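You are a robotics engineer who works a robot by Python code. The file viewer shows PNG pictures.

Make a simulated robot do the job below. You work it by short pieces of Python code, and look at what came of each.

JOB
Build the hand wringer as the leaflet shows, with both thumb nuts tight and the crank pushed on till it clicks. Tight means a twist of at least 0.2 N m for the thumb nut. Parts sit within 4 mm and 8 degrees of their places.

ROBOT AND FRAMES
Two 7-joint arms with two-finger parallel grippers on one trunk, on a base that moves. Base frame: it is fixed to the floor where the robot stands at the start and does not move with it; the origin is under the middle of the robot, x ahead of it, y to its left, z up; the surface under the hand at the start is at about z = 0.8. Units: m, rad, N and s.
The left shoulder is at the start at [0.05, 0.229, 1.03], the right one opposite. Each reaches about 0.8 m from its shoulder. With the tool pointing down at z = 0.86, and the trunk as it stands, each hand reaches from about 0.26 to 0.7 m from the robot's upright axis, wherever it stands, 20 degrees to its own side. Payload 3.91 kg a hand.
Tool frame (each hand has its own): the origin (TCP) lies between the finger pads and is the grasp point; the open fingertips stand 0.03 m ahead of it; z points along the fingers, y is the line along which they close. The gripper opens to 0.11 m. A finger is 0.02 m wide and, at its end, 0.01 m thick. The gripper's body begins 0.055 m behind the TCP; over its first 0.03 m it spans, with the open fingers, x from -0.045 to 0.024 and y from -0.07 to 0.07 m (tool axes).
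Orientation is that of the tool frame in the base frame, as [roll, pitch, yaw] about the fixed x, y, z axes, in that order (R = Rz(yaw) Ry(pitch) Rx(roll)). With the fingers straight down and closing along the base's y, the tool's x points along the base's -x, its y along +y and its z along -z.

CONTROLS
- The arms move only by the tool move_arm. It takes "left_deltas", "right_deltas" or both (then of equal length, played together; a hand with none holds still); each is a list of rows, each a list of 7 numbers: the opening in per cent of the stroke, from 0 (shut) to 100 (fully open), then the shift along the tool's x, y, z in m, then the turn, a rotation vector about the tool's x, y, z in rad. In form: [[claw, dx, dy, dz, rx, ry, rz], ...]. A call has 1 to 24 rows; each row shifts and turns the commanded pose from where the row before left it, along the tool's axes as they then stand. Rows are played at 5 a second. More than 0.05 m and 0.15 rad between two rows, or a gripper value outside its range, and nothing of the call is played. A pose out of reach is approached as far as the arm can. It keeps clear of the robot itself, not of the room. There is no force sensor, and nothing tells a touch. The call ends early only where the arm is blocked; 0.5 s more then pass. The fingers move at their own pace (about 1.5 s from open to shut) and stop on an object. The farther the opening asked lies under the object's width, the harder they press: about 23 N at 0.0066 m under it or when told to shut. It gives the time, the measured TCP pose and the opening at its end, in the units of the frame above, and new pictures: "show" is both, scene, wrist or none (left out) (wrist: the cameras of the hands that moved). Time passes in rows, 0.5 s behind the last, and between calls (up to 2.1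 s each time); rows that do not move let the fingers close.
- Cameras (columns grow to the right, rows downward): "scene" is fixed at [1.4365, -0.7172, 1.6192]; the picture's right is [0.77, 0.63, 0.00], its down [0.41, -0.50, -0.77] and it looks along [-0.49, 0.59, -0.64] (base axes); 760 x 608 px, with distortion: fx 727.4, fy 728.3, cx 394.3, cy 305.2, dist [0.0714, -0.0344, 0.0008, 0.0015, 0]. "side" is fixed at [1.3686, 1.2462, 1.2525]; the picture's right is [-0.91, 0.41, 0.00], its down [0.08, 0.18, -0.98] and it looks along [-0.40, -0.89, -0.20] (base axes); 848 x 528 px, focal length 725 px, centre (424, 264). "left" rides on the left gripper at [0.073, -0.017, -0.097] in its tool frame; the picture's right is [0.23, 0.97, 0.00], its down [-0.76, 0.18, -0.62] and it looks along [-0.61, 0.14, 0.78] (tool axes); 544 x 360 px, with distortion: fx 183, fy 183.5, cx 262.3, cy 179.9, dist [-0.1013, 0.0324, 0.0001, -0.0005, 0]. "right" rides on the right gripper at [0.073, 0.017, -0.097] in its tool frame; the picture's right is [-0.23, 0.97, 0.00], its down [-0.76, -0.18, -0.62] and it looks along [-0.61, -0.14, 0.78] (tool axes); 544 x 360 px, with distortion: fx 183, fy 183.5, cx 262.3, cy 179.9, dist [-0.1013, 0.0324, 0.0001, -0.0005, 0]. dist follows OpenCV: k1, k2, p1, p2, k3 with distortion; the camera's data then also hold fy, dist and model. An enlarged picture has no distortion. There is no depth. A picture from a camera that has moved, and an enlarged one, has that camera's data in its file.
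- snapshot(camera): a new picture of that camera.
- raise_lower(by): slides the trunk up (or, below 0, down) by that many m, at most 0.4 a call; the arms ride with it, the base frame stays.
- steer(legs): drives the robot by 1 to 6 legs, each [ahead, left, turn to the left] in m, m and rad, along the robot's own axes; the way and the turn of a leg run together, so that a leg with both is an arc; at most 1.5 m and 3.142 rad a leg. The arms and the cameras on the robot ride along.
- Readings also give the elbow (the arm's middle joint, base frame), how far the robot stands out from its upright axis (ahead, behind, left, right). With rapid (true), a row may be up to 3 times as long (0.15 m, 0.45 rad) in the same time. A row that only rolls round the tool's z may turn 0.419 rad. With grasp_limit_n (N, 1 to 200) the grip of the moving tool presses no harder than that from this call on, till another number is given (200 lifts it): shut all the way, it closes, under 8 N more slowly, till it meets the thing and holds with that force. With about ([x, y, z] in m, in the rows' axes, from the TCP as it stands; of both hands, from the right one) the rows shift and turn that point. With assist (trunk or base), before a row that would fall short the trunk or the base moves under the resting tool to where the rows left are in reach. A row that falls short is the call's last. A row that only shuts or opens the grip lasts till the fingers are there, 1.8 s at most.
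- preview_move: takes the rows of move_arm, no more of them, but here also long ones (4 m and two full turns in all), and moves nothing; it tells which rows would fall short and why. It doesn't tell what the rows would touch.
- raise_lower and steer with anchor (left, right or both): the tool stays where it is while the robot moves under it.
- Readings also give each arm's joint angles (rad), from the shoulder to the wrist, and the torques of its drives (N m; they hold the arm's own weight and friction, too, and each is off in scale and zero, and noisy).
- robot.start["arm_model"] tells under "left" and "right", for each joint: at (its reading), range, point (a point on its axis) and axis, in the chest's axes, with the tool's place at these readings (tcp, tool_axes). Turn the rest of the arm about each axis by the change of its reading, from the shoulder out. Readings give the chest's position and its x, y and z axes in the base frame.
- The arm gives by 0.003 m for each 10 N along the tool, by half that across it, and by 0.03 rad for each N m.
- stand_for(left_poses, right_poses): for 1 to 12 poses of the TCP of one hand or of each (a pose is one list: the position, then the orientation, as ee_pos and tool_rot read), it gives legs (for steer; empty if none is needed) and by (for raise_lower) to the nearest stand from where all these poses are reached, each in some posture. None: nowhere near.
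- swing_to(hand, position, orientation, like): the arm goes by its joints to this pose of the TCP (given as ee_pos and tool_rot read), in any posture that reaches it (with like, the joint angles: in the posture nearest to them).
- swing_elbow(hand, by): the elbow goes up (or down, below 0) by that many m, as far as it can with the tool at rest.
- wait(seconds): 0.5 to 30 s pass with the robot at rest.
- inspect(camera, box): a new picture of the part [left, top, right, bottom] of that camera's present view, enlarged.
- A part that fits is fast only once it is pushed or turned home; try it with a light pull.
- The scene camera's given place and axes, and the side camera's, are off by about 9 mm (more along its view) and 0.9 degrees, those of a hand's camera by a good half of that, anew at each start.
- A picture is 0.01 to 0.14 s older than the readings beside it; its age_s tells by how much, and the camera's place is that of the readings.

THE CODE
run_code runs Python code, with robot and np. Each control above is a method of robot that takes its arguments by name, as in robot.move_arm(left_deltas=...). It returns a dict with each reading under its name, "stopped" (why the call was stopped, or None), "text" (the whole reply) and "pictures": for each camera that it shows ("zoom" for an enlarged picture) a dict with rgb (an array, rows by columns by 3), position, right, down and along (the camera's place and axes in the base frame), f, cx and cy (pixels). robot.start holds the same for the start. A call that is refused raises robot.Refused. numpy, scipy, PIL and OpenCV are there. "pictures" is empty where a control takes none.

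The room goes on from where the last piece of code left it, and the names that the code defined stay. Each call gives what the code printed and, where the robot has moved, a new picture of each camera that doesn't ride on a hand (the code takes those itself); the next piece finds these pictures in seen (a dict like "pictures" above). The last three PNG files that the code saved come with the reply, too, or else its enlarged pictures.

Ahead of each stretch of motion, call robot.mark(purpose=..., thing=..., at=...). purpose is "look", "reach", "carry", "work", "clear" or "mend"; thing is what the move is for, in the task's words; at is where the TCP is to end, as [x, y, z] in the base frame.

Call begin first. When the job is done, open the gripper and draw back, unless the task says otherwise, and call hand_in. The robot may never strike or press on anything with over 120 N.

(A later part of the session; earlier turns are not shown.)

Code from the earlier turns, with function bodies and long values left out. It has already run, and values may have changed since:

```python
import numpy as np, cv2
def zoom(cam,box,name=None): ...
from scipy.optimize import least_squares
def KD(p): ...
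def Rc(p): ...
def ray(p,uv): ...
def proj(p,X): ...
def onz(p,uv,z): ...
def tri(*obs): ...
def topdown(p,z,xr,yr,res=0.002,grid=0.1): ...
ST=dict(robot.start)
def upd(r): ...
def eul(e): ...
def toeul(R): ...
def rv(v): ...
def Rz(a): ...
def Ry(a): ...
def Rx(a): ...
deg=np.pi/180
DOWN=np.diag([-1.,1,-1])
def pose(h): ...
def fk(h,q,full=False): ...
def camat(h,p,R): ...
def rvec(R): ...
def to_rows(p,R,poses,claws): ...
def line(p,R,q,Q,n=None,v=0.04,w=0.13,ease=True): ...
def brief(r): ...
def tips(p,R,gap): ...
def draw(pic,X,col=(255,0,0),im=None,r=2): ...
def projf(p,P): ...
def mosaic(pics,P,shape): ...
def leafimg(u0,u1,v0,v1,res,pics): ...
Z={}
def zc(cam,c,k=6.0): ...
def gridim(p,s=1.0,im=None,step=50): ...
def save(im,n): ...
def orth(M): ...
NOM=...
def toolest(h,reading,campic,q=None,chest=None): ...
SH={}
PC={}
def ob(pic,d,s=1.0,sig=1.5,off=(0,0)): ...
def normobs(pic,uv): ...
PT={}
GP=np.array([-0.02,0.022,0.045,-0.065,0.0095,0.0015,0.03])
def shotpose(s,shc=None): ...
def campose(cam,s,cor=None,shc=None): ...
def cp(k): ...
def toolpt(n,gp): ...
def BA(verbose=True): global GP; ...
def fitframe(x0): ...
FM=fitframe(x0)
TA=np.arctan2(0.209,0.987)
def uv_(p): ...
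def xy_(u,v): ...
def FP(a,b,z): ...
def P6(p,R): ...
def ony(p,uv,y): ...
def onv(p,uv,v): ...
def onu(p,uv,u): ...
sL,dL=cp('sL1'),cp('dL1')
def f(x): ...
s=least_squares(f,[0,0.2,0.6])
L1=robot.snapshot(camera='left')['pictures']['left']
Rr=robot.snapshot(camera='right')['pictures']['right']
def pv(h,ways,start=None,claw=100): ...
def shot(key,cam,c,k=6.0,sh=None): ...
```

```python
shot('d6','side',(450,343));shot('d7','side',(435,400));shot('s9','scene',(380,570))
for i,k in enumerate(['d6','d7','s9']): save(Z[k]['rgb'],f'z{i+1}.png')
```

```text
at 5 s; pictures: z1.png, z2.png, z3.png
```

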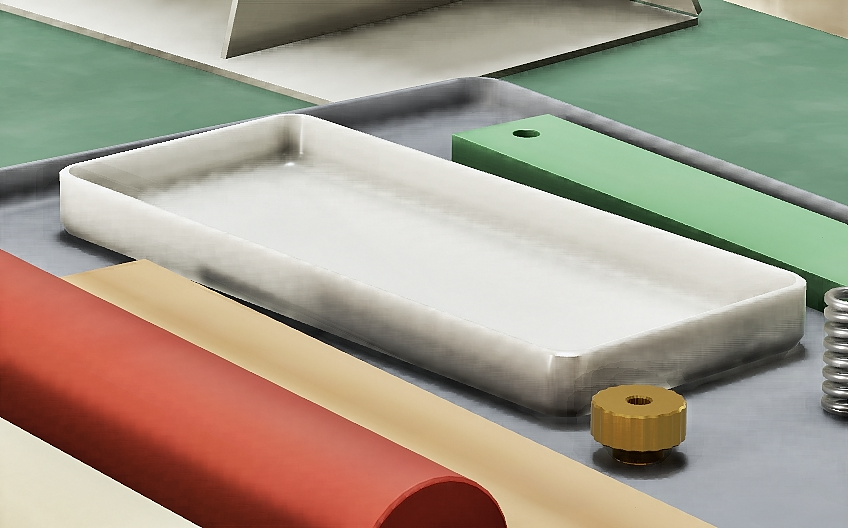

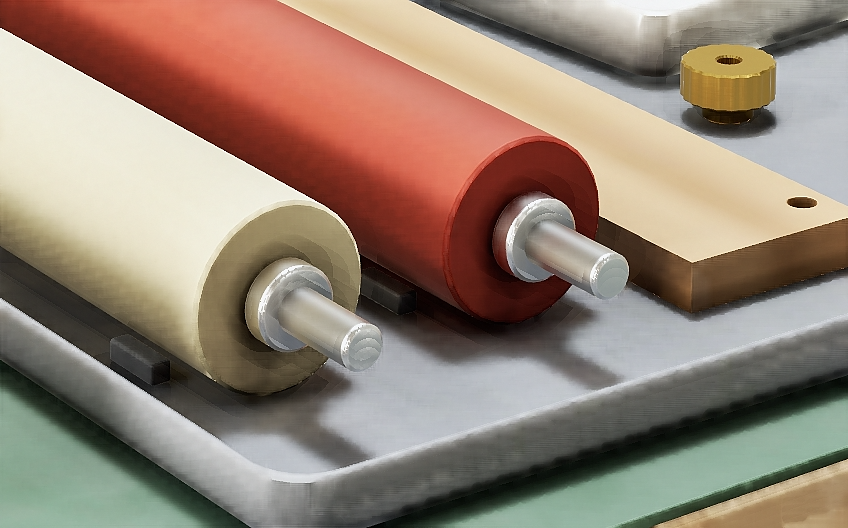

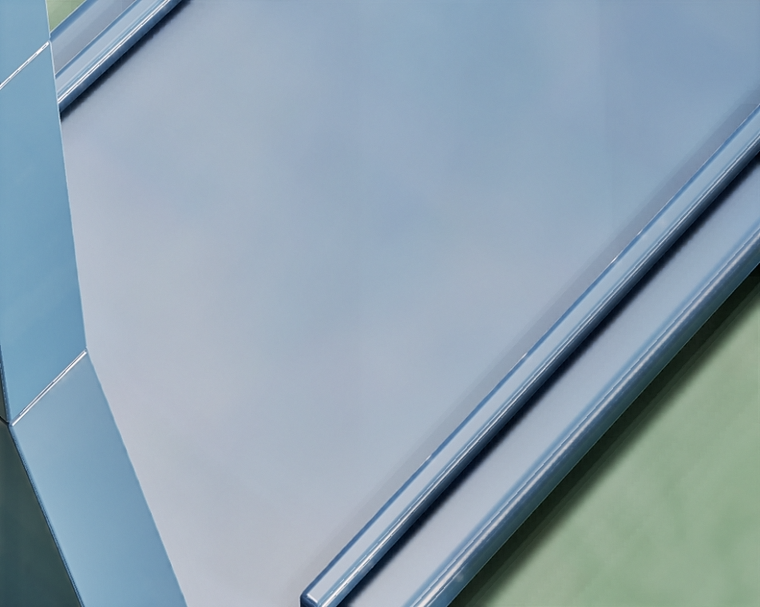

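```python
from scipy.ndimage import map_coordinates,gaussian_filter
def P2(p,X):
    u,v=projf(p,np.atleast_2d(np.array(X,float)));return np.stack([u,v],1)
def seg(a,b,n=12): return np.linspace(np.array(a,float),np.array(b,float),n)
def edgefit(model,x0,pics,ws=(10,6,4,3),prior=None,verbose=True):
    x=np.array(x0,float)
    ims={k:gaussian_filter(p['rgb'].astype('f4'),(0.8,0.8,0)) for k,p in pics.items()}
    for w in ws:
        tg=[]
        for i,(k,C) in enumerate(model(x)):
            u=P2(pics[k],C);t=np.gradient(u,axis=0);t/=np.linalg.norm(t,axis=1)[:,None]+1e-9;n=np.stack([-t[:,1],t[:,0]],1)
            s=np.arange(-w-1,w+1.01,0.25);Q=u[:,None]+n[:,None]*s[None,:,None];H,W=ims[k].shape[:2]
            ok=(Q[...,0].min(1)>1)&(Q[...,0].max(1)<W-2)&(Q[...,1].min(1)>1)&(Q[...,1].max(1)<H-3)
            V=np.stack([map_coordinates(ims[k][...,c],[Q[...,1],Q[...,0]],order=1,mode='nearest') for c in range(3)],-1)
            g=np.linalg.norm(V[:,8:]-V[:,:-8],axis=-1);ss=s[4:-4];j=(g*np.exp(-0.5*(ss/(1.2*w))**2)).argmax(1)
            gm=g[np.arange(len(j)),j];ok&=gm>10
            tg.append((u+n*ss[j][:,None],n,ok*np.minimum(gm/30,1)))
        def f(x):
            r=[((P2(pics[k],C)-q)*n).sum(1)*wt for (k,C),(q,n,wt) in zip(model(x),tg)]
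            if prior: r.append(np.atleast_1d(prior(x)))
            return np.concatenate(r)
        s=least_squares(f,x,loss='cauchy',f_scale=1.0,x_scale=1e-3);x=s.x
    if verbose:
        J=s.jac;print('fit',x,'\n mad',round(float(np.median(np.abs(s.fun[s.fun!=0]))),2),'n',int((s.fun!=0).sum()),'sd',np.sqrt(np.diag(np.linalg.pinv(J.T@J)))*1e3)
    return x
def overlay(curves,pics,col=(255,0,255),s=1.0,dots=False):
    out={}
    for k,p in pics.items():
        im=np.ascontiguousarray(gridim(p,s))
        for kk,C in curves:
            if kk not in(k,None): continue
            u=(P2(p,C)+0.5)*s-0.5
            if np.abs(u).max()>5000: continue
            if dots:
                for a in u: cv2.circle(im,tuple((a*16).round().astype(int)),14,col,-1,cv2.LINE_AA,4)
            else: cv2.polylines(im,[(u*16).round().astype(np.int32)],False,col,1,cv2.LINE_AA,4)
        out[k]=im
    return out
def tile(ims,n=2):
    ims=list(ims);H=max(i.shape[0] for i in ims);W=max(i.shape[1] for i in ims)
    ims=[np.pad(i,((0,H-i.shape[0]),(0,W-i.shape[1]),(0,0))) for i in ims]
    while len(ims)%n: ims.append(ims[0]*0)
    return np.vstack([np.hstack(ims[i:i+n]) for i in range(0,len(ims),n)])
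pics={k:cp(k) for k in['s6','d6','r1a']}
cs=[tri((pics['s6'],a),(pics['d6'],b))[0] for a,b in[((400,50),(803,272)),((664,110),(560,357)),((397,528),(60,168)),((98,446),(295,113))]]
print(np.array(cs))
def dripm(x):
    T=lambda P:np.array(P)@Rz(x[3]).T+x[:3];w,l=x[4],x[5];o=[]
    for k in('s6',): o+=[(k,T(seg([-w,-l+.015,0],[-w,l-.015,0],25))),(k,T(seg([-w+.012,l,0],[w-.012,l,0])))]
    o+=[('s6',T(seg([-w+.012,-l,0],[w-.012,-l,0]))),('s6',T(seg([w,-l+.015,0],[w,l-.015,0],25)))]
    o+=[('d6',T(seg([-w,-l+.015,0],[-w,l-.015,0],25))),('d6',T(seg([-w+.012,-l,0],[w-.012,-l,0]))),('d6',T(seg([-w+.012,l,0],[w-.012,l,0]))),('d6',T(seg([w,-l+.015,0],[w,l-.015,0],25)))]
    o+=[('r1a',T(seg([w,-l+.015,0],[w,0,0],15))),('r1a',T(seg([-w+.012,-l,0],[w-.012,-l,0])))]
    return o
c=np.mean(cs,0);d=(cs[0]+cs[1]-cs[2]-cs[3])
DR=edgefit(dripm,[*c,np.arctan2(-d[0],d[1]),0.053,0.121],pics)
save(tile(overlay(dripm(DR),pics,dots=True).values()),'z1.png')
```

```text
[[ 0.6861  0.1416  0.8272]
 [ 0.7861  0.1725  0.8252]
 [ 0.8541 -0.0584  0.8253]
 [ 0.753  -0.0889  0.8249]]
fit [0.7695 0.0418 0.825  0.2895 0.0553 0.1232] 
 mad 0.25 n 173 sd [0.0856 0.1154 0.0638 0.9524 0.0662 0.1186]
at 5 s; pictures: z1.png
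```

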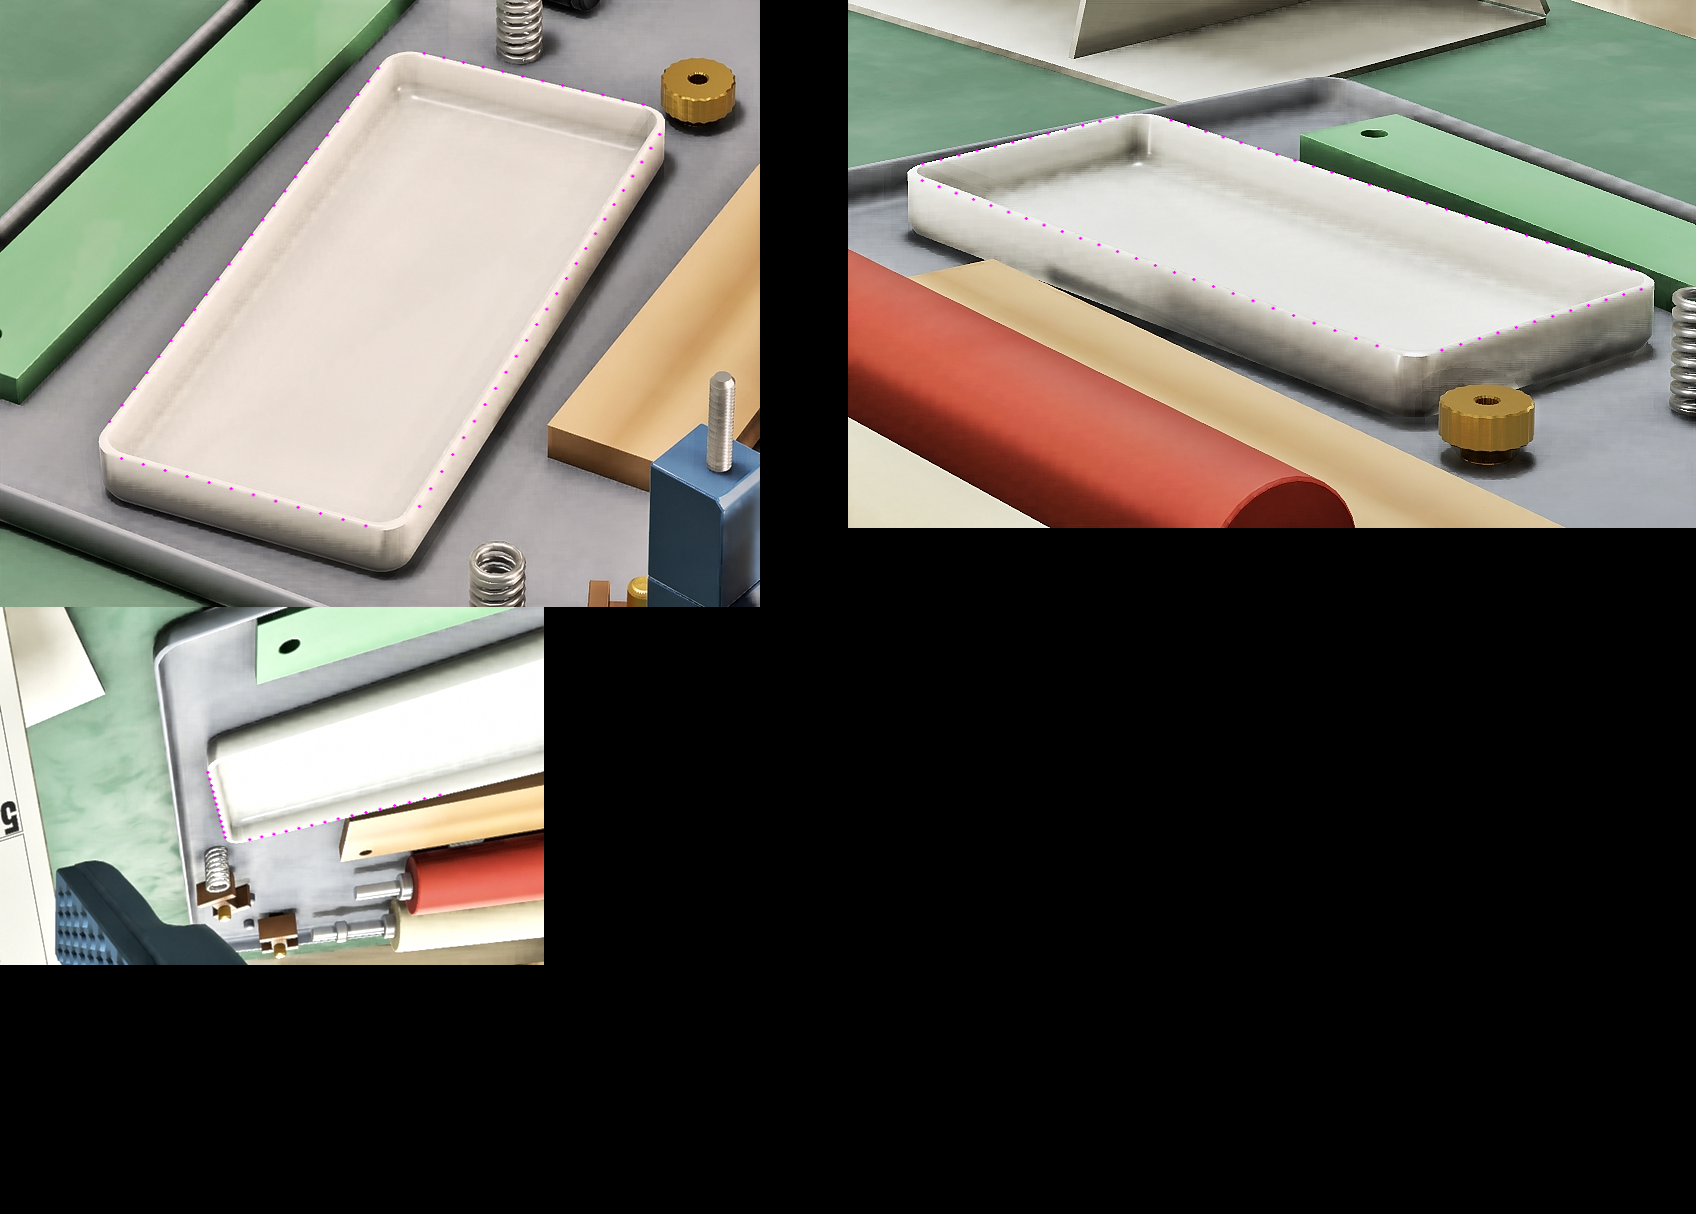

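```python
def unit(v): v=np.array(v,float);return v/np.linalg.norm(v)
def circ(c,ax,r,a0=0,a1=360,n=24,ref=None):
    ax=unit(ax);ref=np.array([0,0,1.]) if ref is None and abs(ax[2])<0.9 else (np.array([1.,0,0]) if ref is None else np.array(ref,float))
    e1=unit(ref-ax*(ref@ax));e2=np.cross(ax,e1);t=np.radians(np.linspace(a0,a1,n))
    return np.array(c)+r*(np.cos(t)[:,None]*e1+np.sin(t)[:,None]*e2)
def sil(p,a,b,r,n=12):
    a=np.array(a,float);b=np.array(b,float);ax=unit(b-a);d=np.array(p['position'])-a;d-=ax*(d@ax);Dd=np.linalg.norm(d);e1=d/Dd;e2=np.cross(ax,e1)
    c=r/Dd;s=np.sqrt(1-c*c)
    return [seg(a+r*(c*e1+sg*s*e2),b+r*(c*e1+sg*s*e2),n) for sg in(1,-1)]
pics={k:cp(k) for k in['s7','s8','d7','d4','r1a']}
zr=0.828
for nm,a,b in[('red',(236,224),(609,275)),('cream',(454,362),(363,347))]:
    print(nm,onz(pics['s8'],a,zr),onz(pics['d7'],b,zr))
print(tri((pics['s8'],(236,224)),(pics['r1a'],(712/2,573/2))),tri((pics['s8'],(454,362)),(pics['r1a'],(626/2,657/2))))
def rollm(x,cream):
    c=x[:3];ax=np.array([-np.sin(x[3]),np.cos(x[3]),0]);r,hl,rs,eL,eR,rc,cl=x[4:11];o=[]
    o+=[('s7',C) for C in sil(pics['s7'],c-ax*0.06,c+ax*0.1,r,16)]+[('s8',C) for C in sil(pics['s8'],c-ax*0.11,c-ax*0.05,r)]
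    o+=[('s8',circ(c-ax*hl,ax,r-0.0005,n=30)),('d7',circ(c+ax*hl,ax,r-0.0005,n=30)),('s8',circ(c-ax*eR,ax,rs-0.0005,n=14)),('d7',circ(c+ax*eL,ax,rs-0.0005,n=14))]
    o+=[('s8',circ(c-ax*cl,ax,rc-0.0004,n=20)),('d7',circ(c+ax*cl,ax,rc-0.0004,n=20))]
    o+=[('d7',C) for C in sil(pics['d7'],c+ax*(cl+0.008),c+ax*(eL-0.003),rs,6)]+[('s8',C) for C in sil(pics['s8'],c-ax*(eR-0.012),c-ax*(eR-0.002),rs,5)]
    up=max(sil(pics['d7'],c+ax*0.0,c+ax*0.11,r),key=lambda C:C[0,2]);o+=[('d7',up)]
    up=max(sil(pics['d4'],c-ax*0.11,c-ax*0.02,r),key=lambda C:C[0,2]);o+=[('d4',up)]
    return o
RO={}
for nm,a,b in[('red',(236,224),(609,275)),('cream',(454,362),(363,347))]:
    A=onz(pics['s8'],a,zr);B=onz(pics['d7'],b,zr);ax=unit(B-A);c=B-ax*0.15
    RO[nm]=edgefit(lambda x:rollm(x,0),[*c,np.arctan2(-ax[0],ax[1]),0.025,0.117,0.006,0.15,np.linalg.norm(B-A)-0.15,0.011,0.123],pics,ws=(14,10,6,4,3))
ov=overlay(rollm(RO['red'],0)+rollm(RO['cream'],1),{k:pics[k] for k in['s8','d7']},dots=True,col=(0,0,255))
save(tile(ov.values()),'z1.png')
s3=cp('s3');s9=cp('s9')
def toF(X): return Rz(-FM['yaw'])@(np.array(X)-np.array([FM['x0'],FM['y0'],0]))
print('rail near end inner bottom',toF(onz(s3,(67,302),0.814)),'far rail outer bottom',toF(onz(s3,(476,575),0.814)),'base corner',toF(onz(s3,(668,443),0.813)))
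d2=cp('d2');print('rail top',toF(tri((s3,(465,557)),(d2,(236,409)))[0]),toF(tri((s9,(308,598)),(d2,(158,270)))[0]))
```

```text
red [0.9481 0.0487 0.828 ] [0.8912 0.3466 0.828 ]
cream [1.0264 0.0391 0.828 ] [0.965  0.3615 0.828 ]
(array([0.9483, 0.0492, 0.8289]), [0.001, 0.001]) (array([1.0267, 0.0396, 0.8293]), [0.0013, 0.0013])
fit [0.9191 0.1976 0.8275 0.1879 0.0251 0.1163 0.0061 0.1513 0.1518 0.0115 0.1229] 
 mad 0.26 n 216 sd [0.0826 0.1106 0.1092 0.4827 0.0401 0.2139 0.055  0.2912 0.2479 0.0646 0.1883]
fit [0.993  0.2115 0.8275 0.1878 0.025  0.1172 0.0061 0.1517 0.1757 0.0115 0.123 ] 
 mad 0.24 n 223 sd [0.0668 0.0931 0.1081 0.4411 0.0372 0.1769 0.0622 0.2791 0.2245 0.0662 0.1847]
rail near end inner bottom [-0.0573  0.0995  0.814 ] far rail outer bottom [0.0619 0.0997 0.814 ] base corner [0.0736 0.1579 0.813 ]
rail top [0.0595 0.0987 0.8191] [ 0.0593 -0.0992  0.8189]
at 5 s; pictures: z1.png
```

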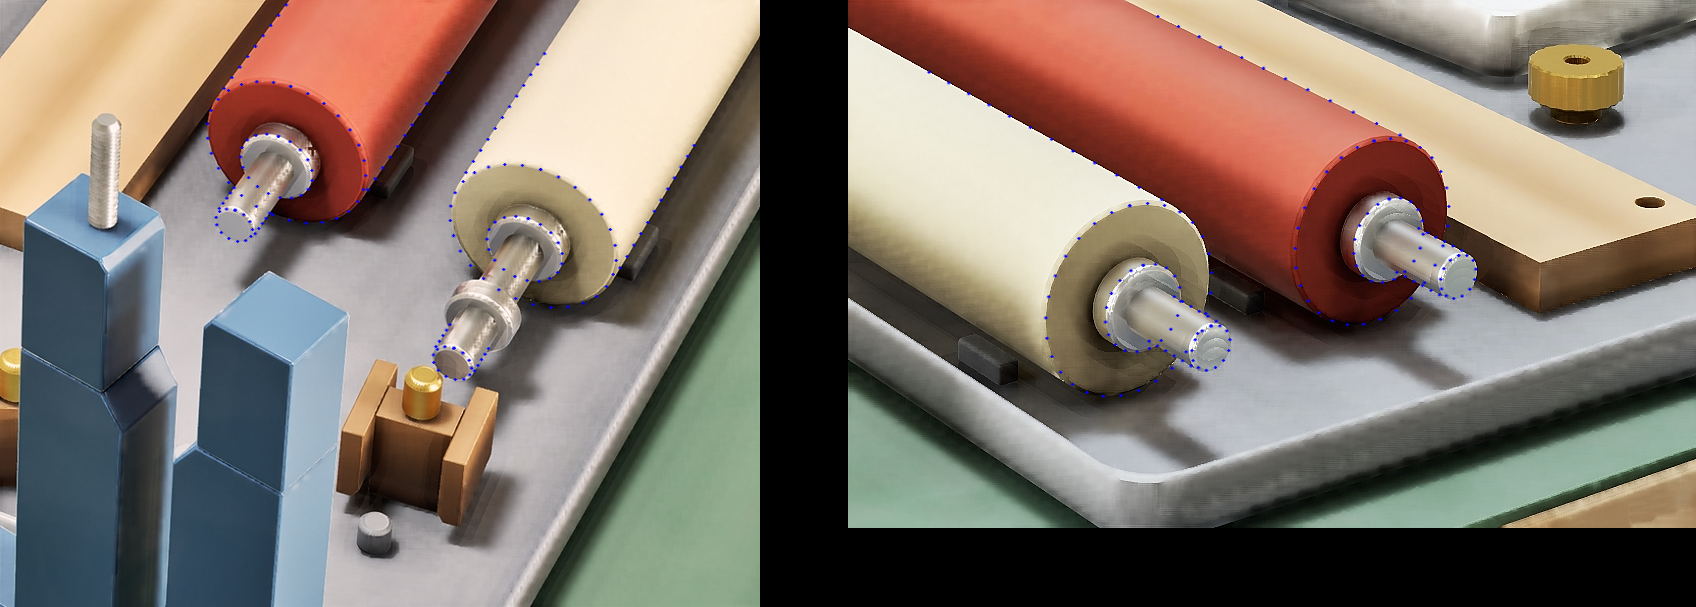

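```python
shot('sA','scene',(497,370),12);shot('sB','scene',(415,364),12);shot('dA','side',(312,350),12);shot('dB','side',(352,334),12)
save(tile([Z['sA']['rgb'],Z['sB']['rgb']]),'z1.png');save(tile([Z['dA']['rgb'],Z['dB']['rgb']]),'z2.png')
```

```text
at 5 s; pictures: z1.png, z2.png
```

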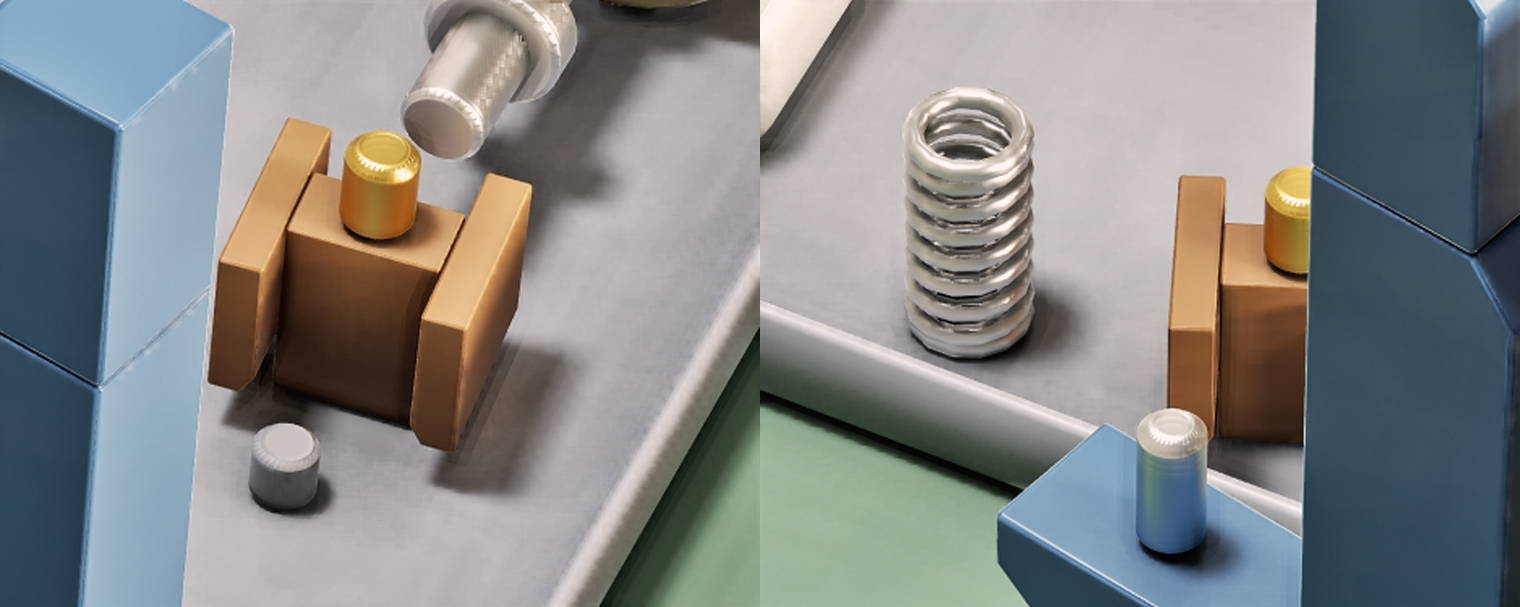

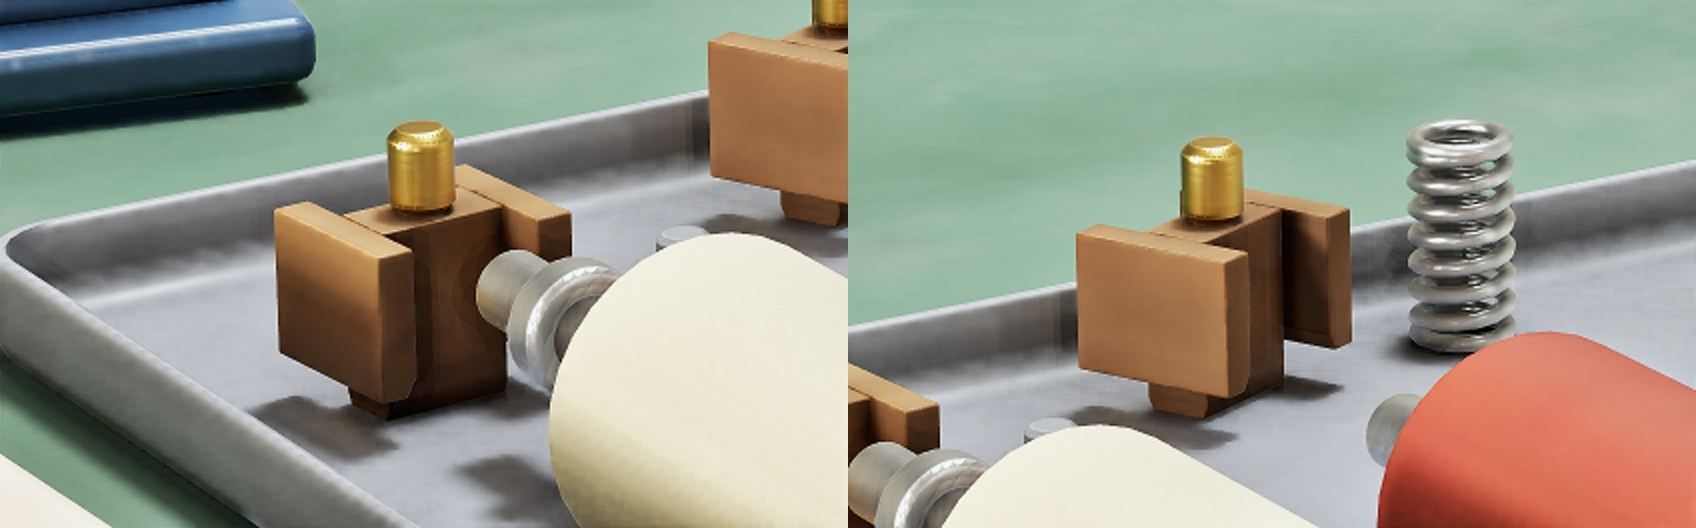

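```python
bn=['ax','ay','aa','bx','by','ba','ho','hi','fl','cw','zt','zf','zp','z0']
BO=[('sA','a',(288,118),'(-ho,fl,zt)'),('sA','a',(330,127),'(-hi,fl,zt)'),('sA','a',(219,260),'(-ho,-fl,zt)'),('sA','a',(262,271),'(-hi,-fl,zt)'),
('sA','a',(489,174),'(hi,fl,zt)'),('sA','a',(533,184),'(ho,fl,zt)'),('sA','a',(421,319),'(hi,-fl,zt)'),('sA','a',(465,332),'(ho,-fl,zt)'),('sA','a',(454,452),'(ho,-fl,zf)'),('sA','a',(209,383),'(-ho,-fl,zf)'),
('sA','a',(316,173),'(-hi,cw,zt)'),('sA','a',(288,231),'(-hi,-cw,zt)'),('sA','a',(464,214),'(hi,cw,zt)'),('sA','a',(438,273),'(hi,-cw,zt)'),('sA','a',(383,147),'(0,0,zp)'),
('dA','a',(274,208),'(ho,-fl,zt)'),('dA','a',(307,201),'(hi,-fl,zt)'),('dA','a',(379,258),'(ho,fl,zt)'),('dA','a',(414,251),'(hi,fl,zt)'),('dA','a',(383,404),'(ho,fl,zf)'),('dA','a',(279,352),'(ho,-fl,zf)'),('dA','a',(538,220),'(-hi,fl,zt)'),('dA','a',(571,212),'(-ho,fl,zt)'),('dA','a',(467,164),'(-ho,-fl,zt)'),('dA','a',(420,127),'(0,0,zp)'),
('sB','b',(420,176),'(-ho,fl,zt)'),('sB','b',(465,176),'(-hi,fl,zt)'),('sB','b',(409,329),'(-ho,-fl,zt)'),('sB','b',(455,330),'(-hi,-fl,zt)'),('sB','b',(462,286),'(-hi,-cw,zt)'),('sB','b',(465,223),'(-hi,cw,zt)'),
('dB','b',(228,232),'(ho,-fl,zt)'),('dB','b',(376,261),'(ho,fl,zt)'),('dB','b',(400,251),'(hi,fl,zt)'),('dB','b',(381,399),'(ho,fl,zf)'),('dB','b',(231,367),'(ho,-fl,zf)'),('dB','b',(503,208),'(-ho,fl,zt)'),('dB','b',(481,218),'(-hi,fl,zt)'),('dB','b',(363,142),'(0,0,zp)'),('dB','b',(352,418),'(hi,cw-0.0015,z0)')]
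cps={k:cp(k) for k in['sA','sB','dA','dB']}
def f(x):
    d=dict(zip(bn,x));r=[]
    for k,w,uv,e in BO:
        X=Rz(d[w+'a'])@np.array(eval(e,{},d))+np.array([d[w+'x'],d[w+'y'],0]);r+=list(P2(cps[k],X)[0]-uv)
    return np.array(r)
s=least_squares(f,[1.032,0.0136,0.3,0.945,-0.048,0.6,0.017,0.011,0.015,0.006,0.835,0.81,0.846,0.803],loss='soft_l1',f_scale=2,x_scale=1e-3)
BM=dict(zip(bn,s.x));print({k:round(float(v),4) for k,v in BM.items()},np.sqrt((s.fun**2).mean()))
print('sprA top',tri((cps['sB'],(208,121)),(cps['dB'],(612,135))),'dia',130/cps['sB']['f']*np.linalg.norm(PT['sprA']-cps['sB']['position']))
print('sprA bottom',onz(cps['sB'],(210,322),0.804))
s4,d3,d7=cp('s4'),cp('d3'),cp('d7')
dn=np.linalg.norm(PT['nut2']-d7['position']);print('nut dia',95/d7['f']*dn,'hole',26/d7['f']*dn,'knurl h',38/d7['f']*dn/0.93,'neck',56/d7['f']*dn)
print('bar corners',PT['barR_near'],PT['barL_near'],tri((cp('s7'),(190,152)),(d7,(692,263))),'holes',PT['bhL'],onz(cp('r1a'),(732/2,491/2),0.8167),'bottom',onv(d7,(692,313),uv_([0.86,0.324])[1]))
print('bar hole d',31/d7['f']*np.linalg.norm(PT['bhL']-d7['position']),'green hole d',33/d3['f']*np.linalg.norm(PT['ghL']-d3['position']),'pin d',70/cps['sB']['f']*np.linalg.norm(PT['pinL']-cps['sB']['position']),'stud d',29/cp('s1')['f']*np.linalg.norm(PT['studL']-cps['sB']['position']),'peg d',76/cps['sA']['f']*np.linalg.norm(PT['pegA']-cps['sB']['position']))
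print('grey pegs',onz(cps['sA'],(286,438),0.811), 'tray rim', tri((cp('s7'),(688,205)),(d7,(285,478))))
```

```text
{'ax': 1.0321, 'ay': 0.0132, 'aa': 0.2807, 'bx': 0.9446, 'by': -0.0485, 'ba': 0.613, 'ho': 0.0168, 'hi': 0.0107, 'fl': 0.015, 'cw': 0.0061, 'zt': 0.8326, 'zf': 0.81, 'zp': 0.8459, 'z0': 0.8033} 1.5535618689707047
sprA top (array([ 0.8976, -0.0606,  0.8384]), [0.0004, 0.0004]) dia 0.01759993627654312
sprA bottom [ 0.8992 -0.0629  0.804 ]
nut dia 0.02778295471578773 hole 0.007603756027478747 knurl h 0.011949657942274294 neck 0.01637732067456961
bar corners [0.8549 0.0181 0.8168] [0.7988 0.3133 0.8167] (array([0.8552, 0.3237, 0.8164]), [0.0, 0.0]) holes [0.8091 0.3    0.8167] [0.9041 0.0439 0.8167] bottom [0.8544 0.3228 0.8022]
bar hole d 0.008407468566347876 green hole d 0.010259244783719411 pin d 0.007927346346774356 stud d 0.0058537732741670906 peg d 0.010098808520991223
grey pegs [ 1.0344 -0.0089  0.811 ] tray rim (array([0.999 , 0.3962, 0.8169]), [0.0013, 0.0013])
at 5 s; pictures: none, as the robot has not moved
```

```python
def newshot(h,name):
    r=robot.snapshot(camera=h);pic=r['pictures'][h]
    SH[name]=(h,*toolest(h,pose(h),pic));Z[name+'_full']=pic;PC[name+'_full']=(h,name);return cp(name+'_full')
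l1=newshot('left','l1')
a=shot('l1a','left',(215,70),5,'l1');b=shot('l1b','left',(70,70),4,'l1')
c=shot('dS','side',(600,470),4)
def T3(u,v,z): return [*xy_(u,v),z]
cur=[(None,seg(T3(0,0,.8),T3(0,-1.009,.8))),(None,seg(T3(0,0,.8),T3(0,0,0)))]
for z in(0.2,0.3,0.4): cur.append((None,seg(T3(0,0,z),T3(0,-1.009,z))))
ov=overlay(cur,{'a':a,'b':b},s=1.6);save(tile(ov.values(),1),'z1.png')
save(overlay(cur,{'c':c})['c'],'z2.png')
```

```text
at 5 s; pictures: z1.png, z2.png
```

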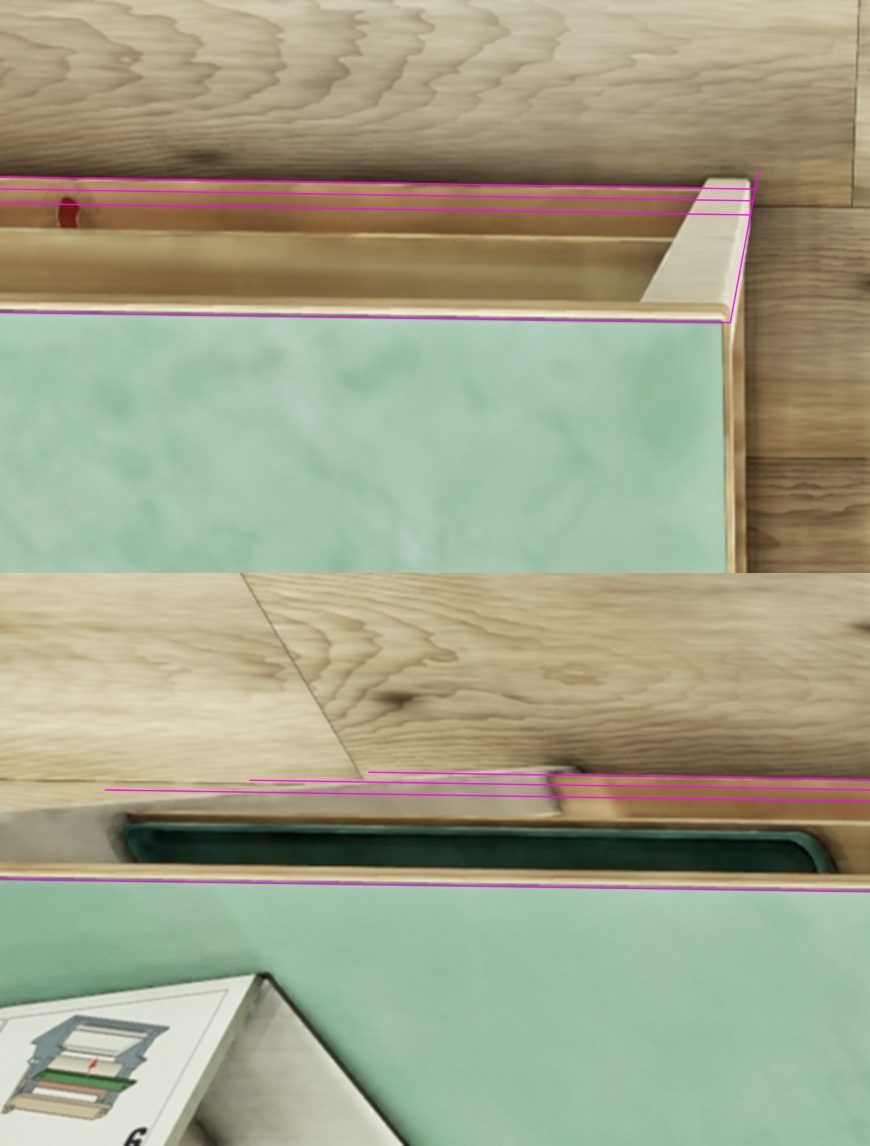

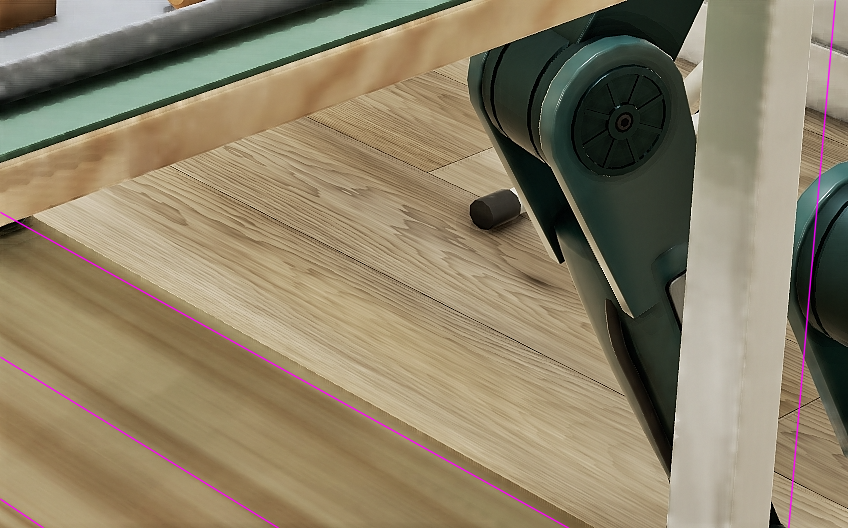

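```python
def base():
    c=np.array(ST['chest position']);A=np.array(ST['chest axes']);return c,np.arctan2(A[0][1],A[0][0])
def standpose(u,v,phi): return np.array([*xy_(u,v),0]),TA-phi*deg
def torob(stand,p,R):
    c,th=stand;c0,th0=base();M=Rz(th0-th);return M@(np.array(p)-c)+np.array([c0[0],c0[1],0]),M@R
def down(yaw): return Rz(yaw)@DOWN   # yaw: heading of tool -x ; camera on the opposite side
A=standpose(-0.33,-0.30,80);B=standpose(-0.22,-0.61,80)
fy=FM['yaw']
g=np.array([*DR[:2],0])+Rz(DR[3])@np.array([-0.0538,0,0.841]);Gd=down(DR[3]-np.pi/2);Fd=down(fy-np.pi/2)
print(pv('left',[torob(A,g+[0,0,0.12],Gd),torob(A,g,Gd),torob(A,g+[0,0,0.28],Gd),torob(B,FP(-0.054,0,1.12),Fd),torob(B,FP(-0.054,0,0.85),Fd),torob(B,FP(0,0,1.1),Fd),torob(B,FP(0,0,0.93),Fd),torob(B,FP(0,0,1.12),Fd),
  torob(B,FP(0,0.135,1.1),down(fy)),torob(B,FP(0,0.135,1.02),down(fy)),torob(B,FP(0,0.135,1.12),down(fy)),torob(B,FP(0,-0.135,1.12),down(fy)),torob(B,FP(0,-0.135,1.02),down(fy)),torob(B,FP(0,-0.135,1.12),down(fy)),torob(B,[0.9446,-0.0485,1.12],down(0.6)),torob(B,[0.9446,-0.0485,0.85],down(0.6))]))
```

```text
every row is in reach
at 5 s; pictures: scene, side
```

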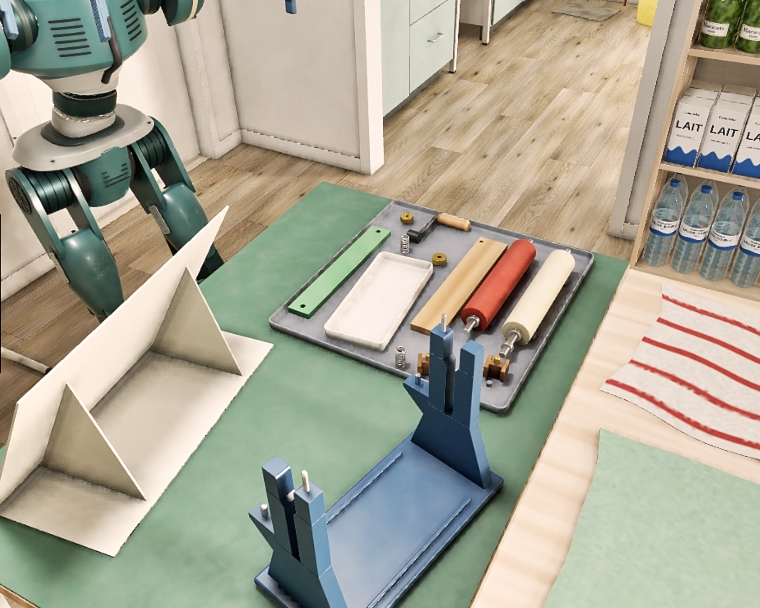

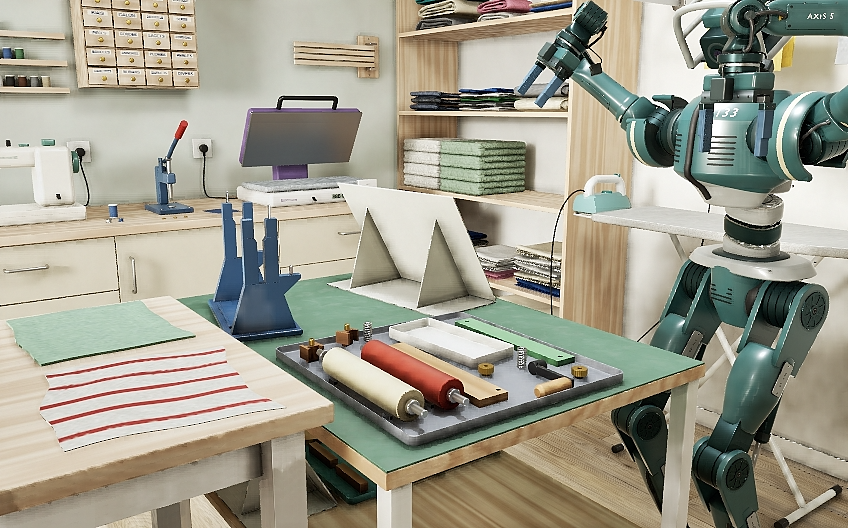

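```python
def legto(stand):
    c,th=base();d=Rz(-th)[:2,:2]@(stand[0][:2]-c[:2]);a=(stand[1]-th+np.pi)%(2*np.pi)-np.pi
    if abs(a)>1e-4:
        V=np.array([[np.sin(a)/a,-(1-np.cos(a))/a],[(1-np.cos(a))/a,np.sin(a)/a]]);d=np.linalg.solve(V,d)
    return [float(d[0]),float(d[1]),float(a)]
def where():
    c,th=base();print('stand u,v',uv_(c),'phi',round((TA-th)/deg,2),'z',c[2])
leg=legto(A);print(leg)
robot.mark(purpose='reach',thing='drip tray',at=g.tolist())
r=brief(robot.steer(legs=[leg]));print(r['text'][:300]);where()
```

```text
[0.13450546494094365, 0.013774466185898582, -1.1875930473624705]
stopped: None t 7.9
left [ 0.5523 -0.2795  1.2091] [3.14, 0.001, 1.973] gap 0.1102 q [-0.246, 2.224, 0.557, 1.887, 2.243, -1.578, 0.585] elb [0.5922, 0.014, 1.384]
right [ 0.0747 -0.5317  1.299 ] [-2.844, 0.579, 1.942] gap 0.1101 q [2.498, 0.756, -1.785, 1.939, -1.449, 1.796, -1.977] elb [-0.2017, -0.4083, 1.3843]
base [0.1135, -0.0602, -1.169] chest [0.1155, -0.0596, 1.1983] out [0.455, 0.295, 0.544, 0.491]
clock: 7.9
left_ee_pos: [0.5523, -0.2795, 1.2091]
left_tool_rot: [3.14, 0.001, 1.973]
left_finger_gap: 0.1102
left_joint angles: [-0.246, 2.224, 0.557, 1.887, 2.243, -1.578, 0.585]
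left_joint torques: [7.85, 5.86, 4.58, -3.44, 0.0, -0.04, 0.05]
left_elbow: [0.5922, 0.014, 1.384]
right_ee_pos: [0.074
stand u,v [-0.3256 -0.2996] phi 78.93 z 1.1983
at 8 s; pictures: scene, side
```

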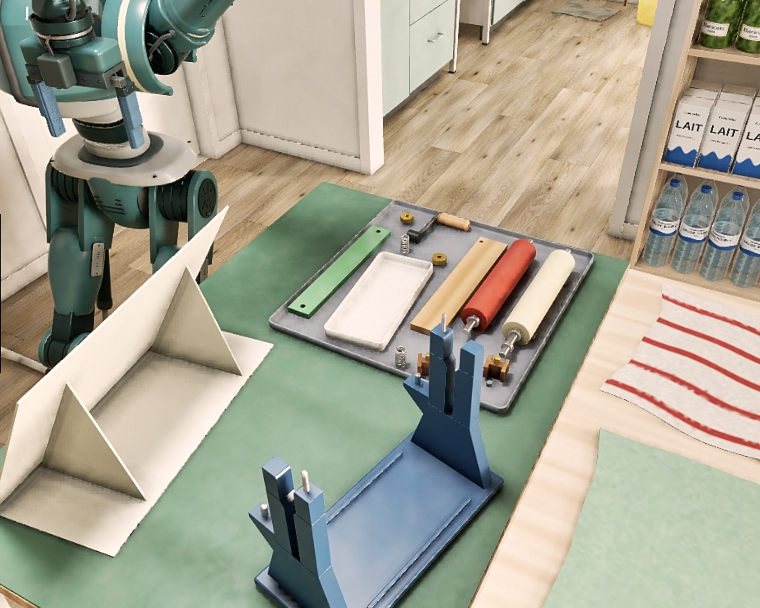

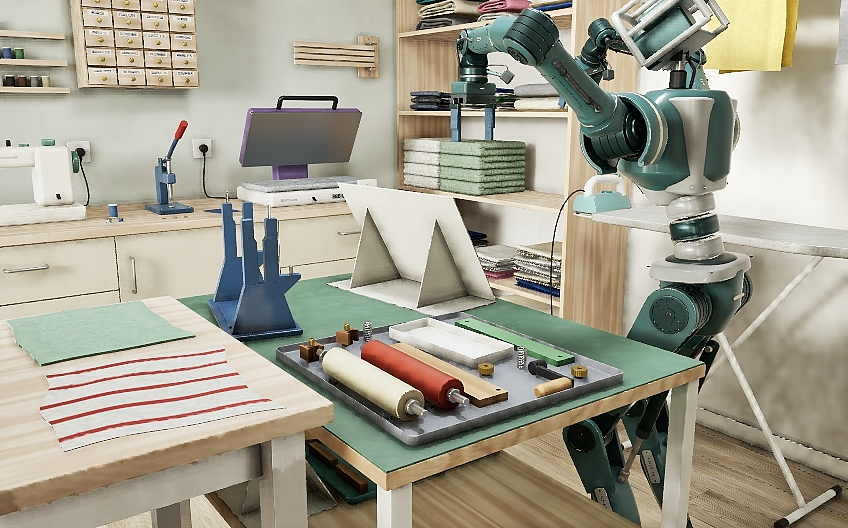

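```python
def gpts(p,R,gap):
    P=[toolpt((0,f'b{i}'),GP) for i in(1,2,3,4)]+[toolpt((0,a,b,gap),GP) for a in(1,-1) for b in(1,-1)]
    return np.array(P)@R.T+p
def look(cam,X,k=6.0,key=None,sh=None):
    b=cp({'scene':'S0','side':'D0'}[cam]) if cam in('scene','side') else None
    if b is None: b=cp(sh+'_full')
    return shot(key or 'tmp_'+cam,cam,P2(b,X)[0],k,sh)
newshot('left','l2');p,R=shotpose('l2')
a=look('scene',p+R@[0,0,-0.025],5,'s_l2');b=look('side',p+R@[0,0,-0.025],6,'d_l2')
ov=overlay([(None,gpts(p,R,0.1102))],{'a':a,'b':b},dots=True,col=(255,0,0));save(tile(ov.values()),'z1.png')
print(P2(a,gpts(p,R,0.1102)),P2(b,gpts(p,R,0.1102)))
```

```text
[[121.8684 173.448 ]
 [191.8998 181.562 ]
 [363.7866 201.4772]
 [436.3411 209.8836]
 [632.4953 503.1681]
 [277.3075 455.1973]
 [593.0762 535.3554]
 [233.7784 485.8707]] [[451.0928 163.8904]
 [418.0904 163.2795]
 [336.0679 161.7614]
 [301.0032 161.1123]
 [347.8936 414.1804]
 [527.9386 405.7442]
 [308.954  412.5696]
 [489.4732 404.2702]]
at 8 s; pictures: z1.png
```

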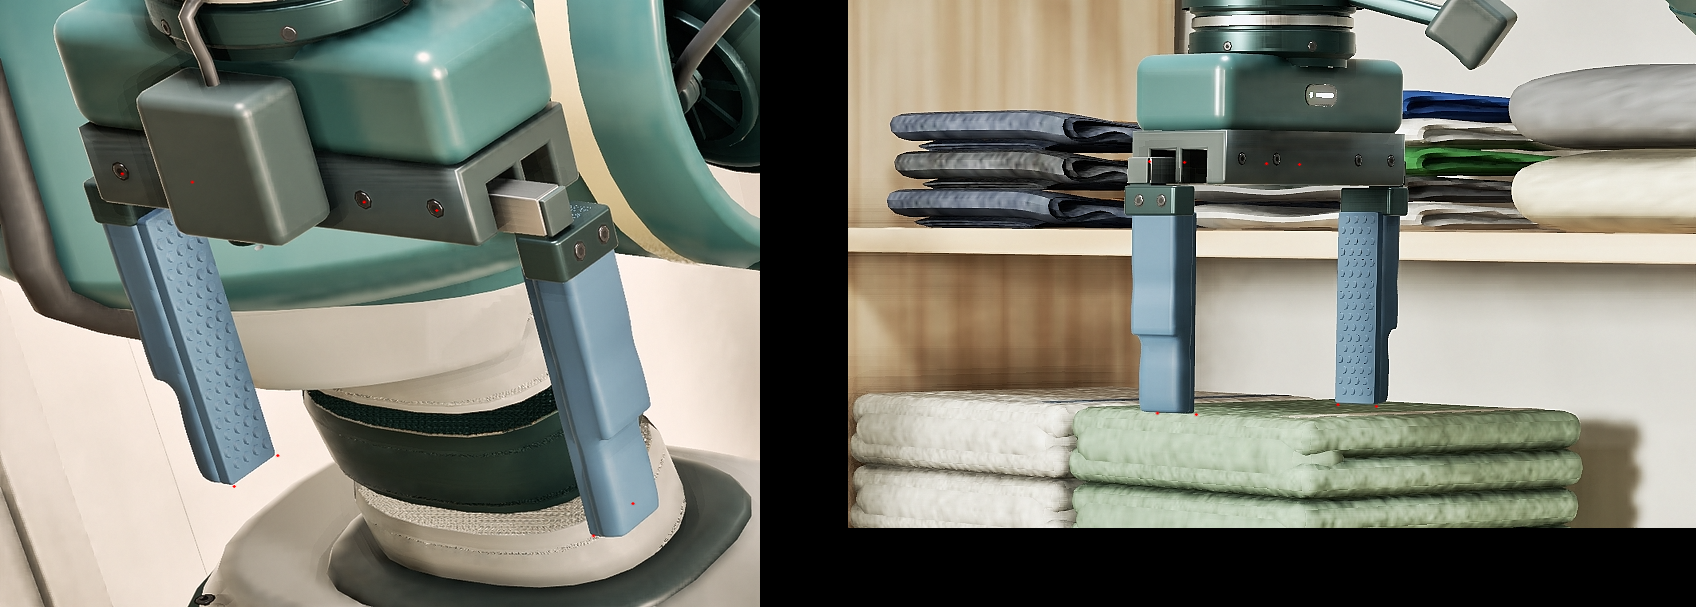

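```python
ob('s_l2',{('l2','b1'):(121,171),('l2','b3'):(363,199),('l2','b4'):(435,208),('l2',1,-1,0.1102):(275,453),('l2',-1,-1,0.1102):(232,484)})
ob('d_l2',{('l2',1,-1,0.1102):(527,403),('l2',-1,-1,0.1102):(489,402)})
def fkw(h):
    c=np.array(ST['chest position']);Ac=orth(np.array(ST['chest axes']).T);p,R=fk(h,ST[h+'_joint angles']);return c+Ac@p,Ac@R
def campose_tool(h,pic):
    Rt=Rc(pic).T@NOM[h][1];return np.array(pic['position'])-Rt@NOM[h][0],Rt
print('reading',pose('left')[0],'cam',campose_tool('left',Z['l2_full'])[0],'fk',fkw('left')[0])
def spline(p,R,ways,v=0.04,w=0.12,blend=0.05,vend=None,v0=None):
    """ways: list of (pos,R); rounded corners, eased ends"""
    P=[np.array(p,float)]+[np.array(a,float) for a,b in ways];Q=[R]+[b for a,b in ways]
    def mix(i,t): return P[i]+(P[i+1]-P[i])*t,Q[i]@rv(rvec(Q[i].T@Q[i+1])*t)
    def lerp(a,b,t): return a[0]+(b[0]-a[0])*t,a[1]@rv(rvec(a[1].T@b[1])*t)
    L=[max(np.linalg.norm(P[i+1]-P[i]),1e-6) for i in range(len(P)-1)]
    bl=blend if hasattr(blend,'__len__') else [blend]*len(P)
    dense=[]
    for i in range(len(L)):
        t0=min(bl[i-1]/L[i],0.5) if i>0 else 0;t1=1-min(bl[i]/L[i],0.5) if i<len(L)-1 else 1
        dense+=[mix(i,t) for t in np.linspace(t0,t1,30)]
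        if i<len(L)-1:
            a=mix(i,t1);b=(P[i+1],Q[i+1]);c=mix(i+1,min(bl[i]/L[i+1],0.5))
            dense+=[lerp(lerp(a,b,t),lerp(b,c,t),t) for t in np.linspace(0,1,20)[1:-1]]
    ds=[max(np.linalg.norm(b[0]-a[0])/v,np.linalg.norm(rvec(a[1].T@b[1]))/w)+1e-9 for a,b in zip(dense,dense[1:])]
    s=np.r_[0,np.cumsum(ds)];T=s[-1]
    head=[0.5] if v0 is None else list(v0);tail=[0.5] if vend is None else list(vend)
    rest=T-sum(head)-sum(tail)
    wts=head+[1.0]*int(np.ceil(rest))+tail if rest>0 else (head+tail if T>0.5 else [1.0])
    ss=np.cumsum(wts)/sum(wts)*T;out=[]
    for a in ss:
        j=min(np.searchsorted(s,a)-1,len(dense)-2);j=max(j,0);out.append(lerp(dense[j],dense[j+1],min((a-s[j])/(s[j+1]-s[j]),1)))
    return out
NS=[0]
def est(h,pic=None):
    pic=pic or robot.snapshot(camera=h)['pictures'][h]
    NS[0]+=1;nm=f'{h[0]}_{NS[0]}';a,b,c=pose(h),campose_tool(h,pic),fkw(h)
    p=0.35*a[0]+0.4*b[0]+0.25*c[0];R=a[1]@rv(0.4*rvec(a[1].T@b[1])+0.25*rvec(a[1].T@c[1]))
    SH[nm]=(h,p,R);Z[nm+'_full']=pic;PC[nm+'_full']=(h,nm);CUR[h]=nm;RAW[nm]=(a,b,c,ST[h+'_finger_gap'])
    return p,R
CUR={};RAW={};CMD={}
def play(h,poses,claw,start=None,quiet=False,**kw):
    p,R=start if start is not None else shotpose(CUR[h])
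    claws=list(claw) if hasattr(claw,'__len__') else [claw]*len(poses)
    rows=to_rows(p,R,poses,claws);nc=int(np.ceil(len(rows)/24));m=int(np.ceil(len(rows)/nc))
    for i in range(0,len(rows),m):
        r=upd(robot.move_arm(**{h+'_deltas':rows[i:i+m]},show='none',**kw))
        if r['stopped']: print('STOPPED',r['stopped']);break
    p,R=est(h);CMD[h]=poses[-1]
    if not quiet: print(f"t {r['clock']} rows {len(rows)} p",p,'err mm',(p-poses[-1][0])*1e3,'rot err deg',rvec(R@poses[-1][1].T)/deg,'gap',r[h+'_finger_gap'],'\n q',r[h+'_joint angles'],'elb',r[h+'_elbow'],'tq',r[h+'_joint torques'])
    extra=[l for l in r['text'].split('\n') if l.split(':')[0] not in r]
    if extra and not quiet: print(extra)
    return r
def go(h,ways,claw,start=None,v=0.04,w=0.12,blend=0.05,vend=None,v0=None,**kw):
    p,R=start if start is not None else shotpose(CUR[h])
    return play(h,spline(p,R,ways,v,w,blend,vend,v0),claw,start=(p,R),**kw)
def pct(gap): return gap/0.11*100
est('left')
robot.mark(purpose='reach',thing='drip tray',at=g.tolist())
r=go('left',[([g[0]-0.01,g[1]-0.03,1.17],Gd),(g+[0,0,0.10],Gd),(g+[0,0,0.03],Gd)],pct(0.022),blend=[0.12,0.03])
p,R=shotpose(CUR['left'])
a=look('scene',p+R@[0,0,0.02],6,'s_l3');b=look('side',p+R@[0,0,0.0],6,'d_l3');sh3=CUR['left']
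ov=overlay([(None,gpts(p,R,ST['left_finger_gap']))],{'a':a,'b':b},dots=True,col=(255,0,0));save(tile(ov.values()),'z1.png')
save(gridim(Z[sh3+'_full'],2),'z2.png');print(RAW[sh3][0][0],RAW[sh3][1][0],RAW[sh3][2][0])
```

```text
reading [ 0.5523 -0.2795  1.2091] cam [ 0.5504 -0.2795  1.2088] fk [ 0.5524 -0.2792  1.2095]
t 11.9 rows 16 p [0.7204 0.0271 0.8712] err mm [2.4691 0.6677 0.1671] rot err deg [ 0.0194  0.0581 -0.1465] gap 0.0228 
 q [1.105, 2.044, -1.815, 1.831, 1.627, -0.881, -0.375] elb [0.5609, 0.1985, 1.2507] tq [-0.83, 5.1, 4.42, -0.86, 0.09, -0.15, 0.02]
[0.7214 0.0277 0.8707] [0.719  0.0267 0.8709] [0.7212 0.0269 0.8723]
at 12 s; pictures: scene, side, z1.png, z2.png
```

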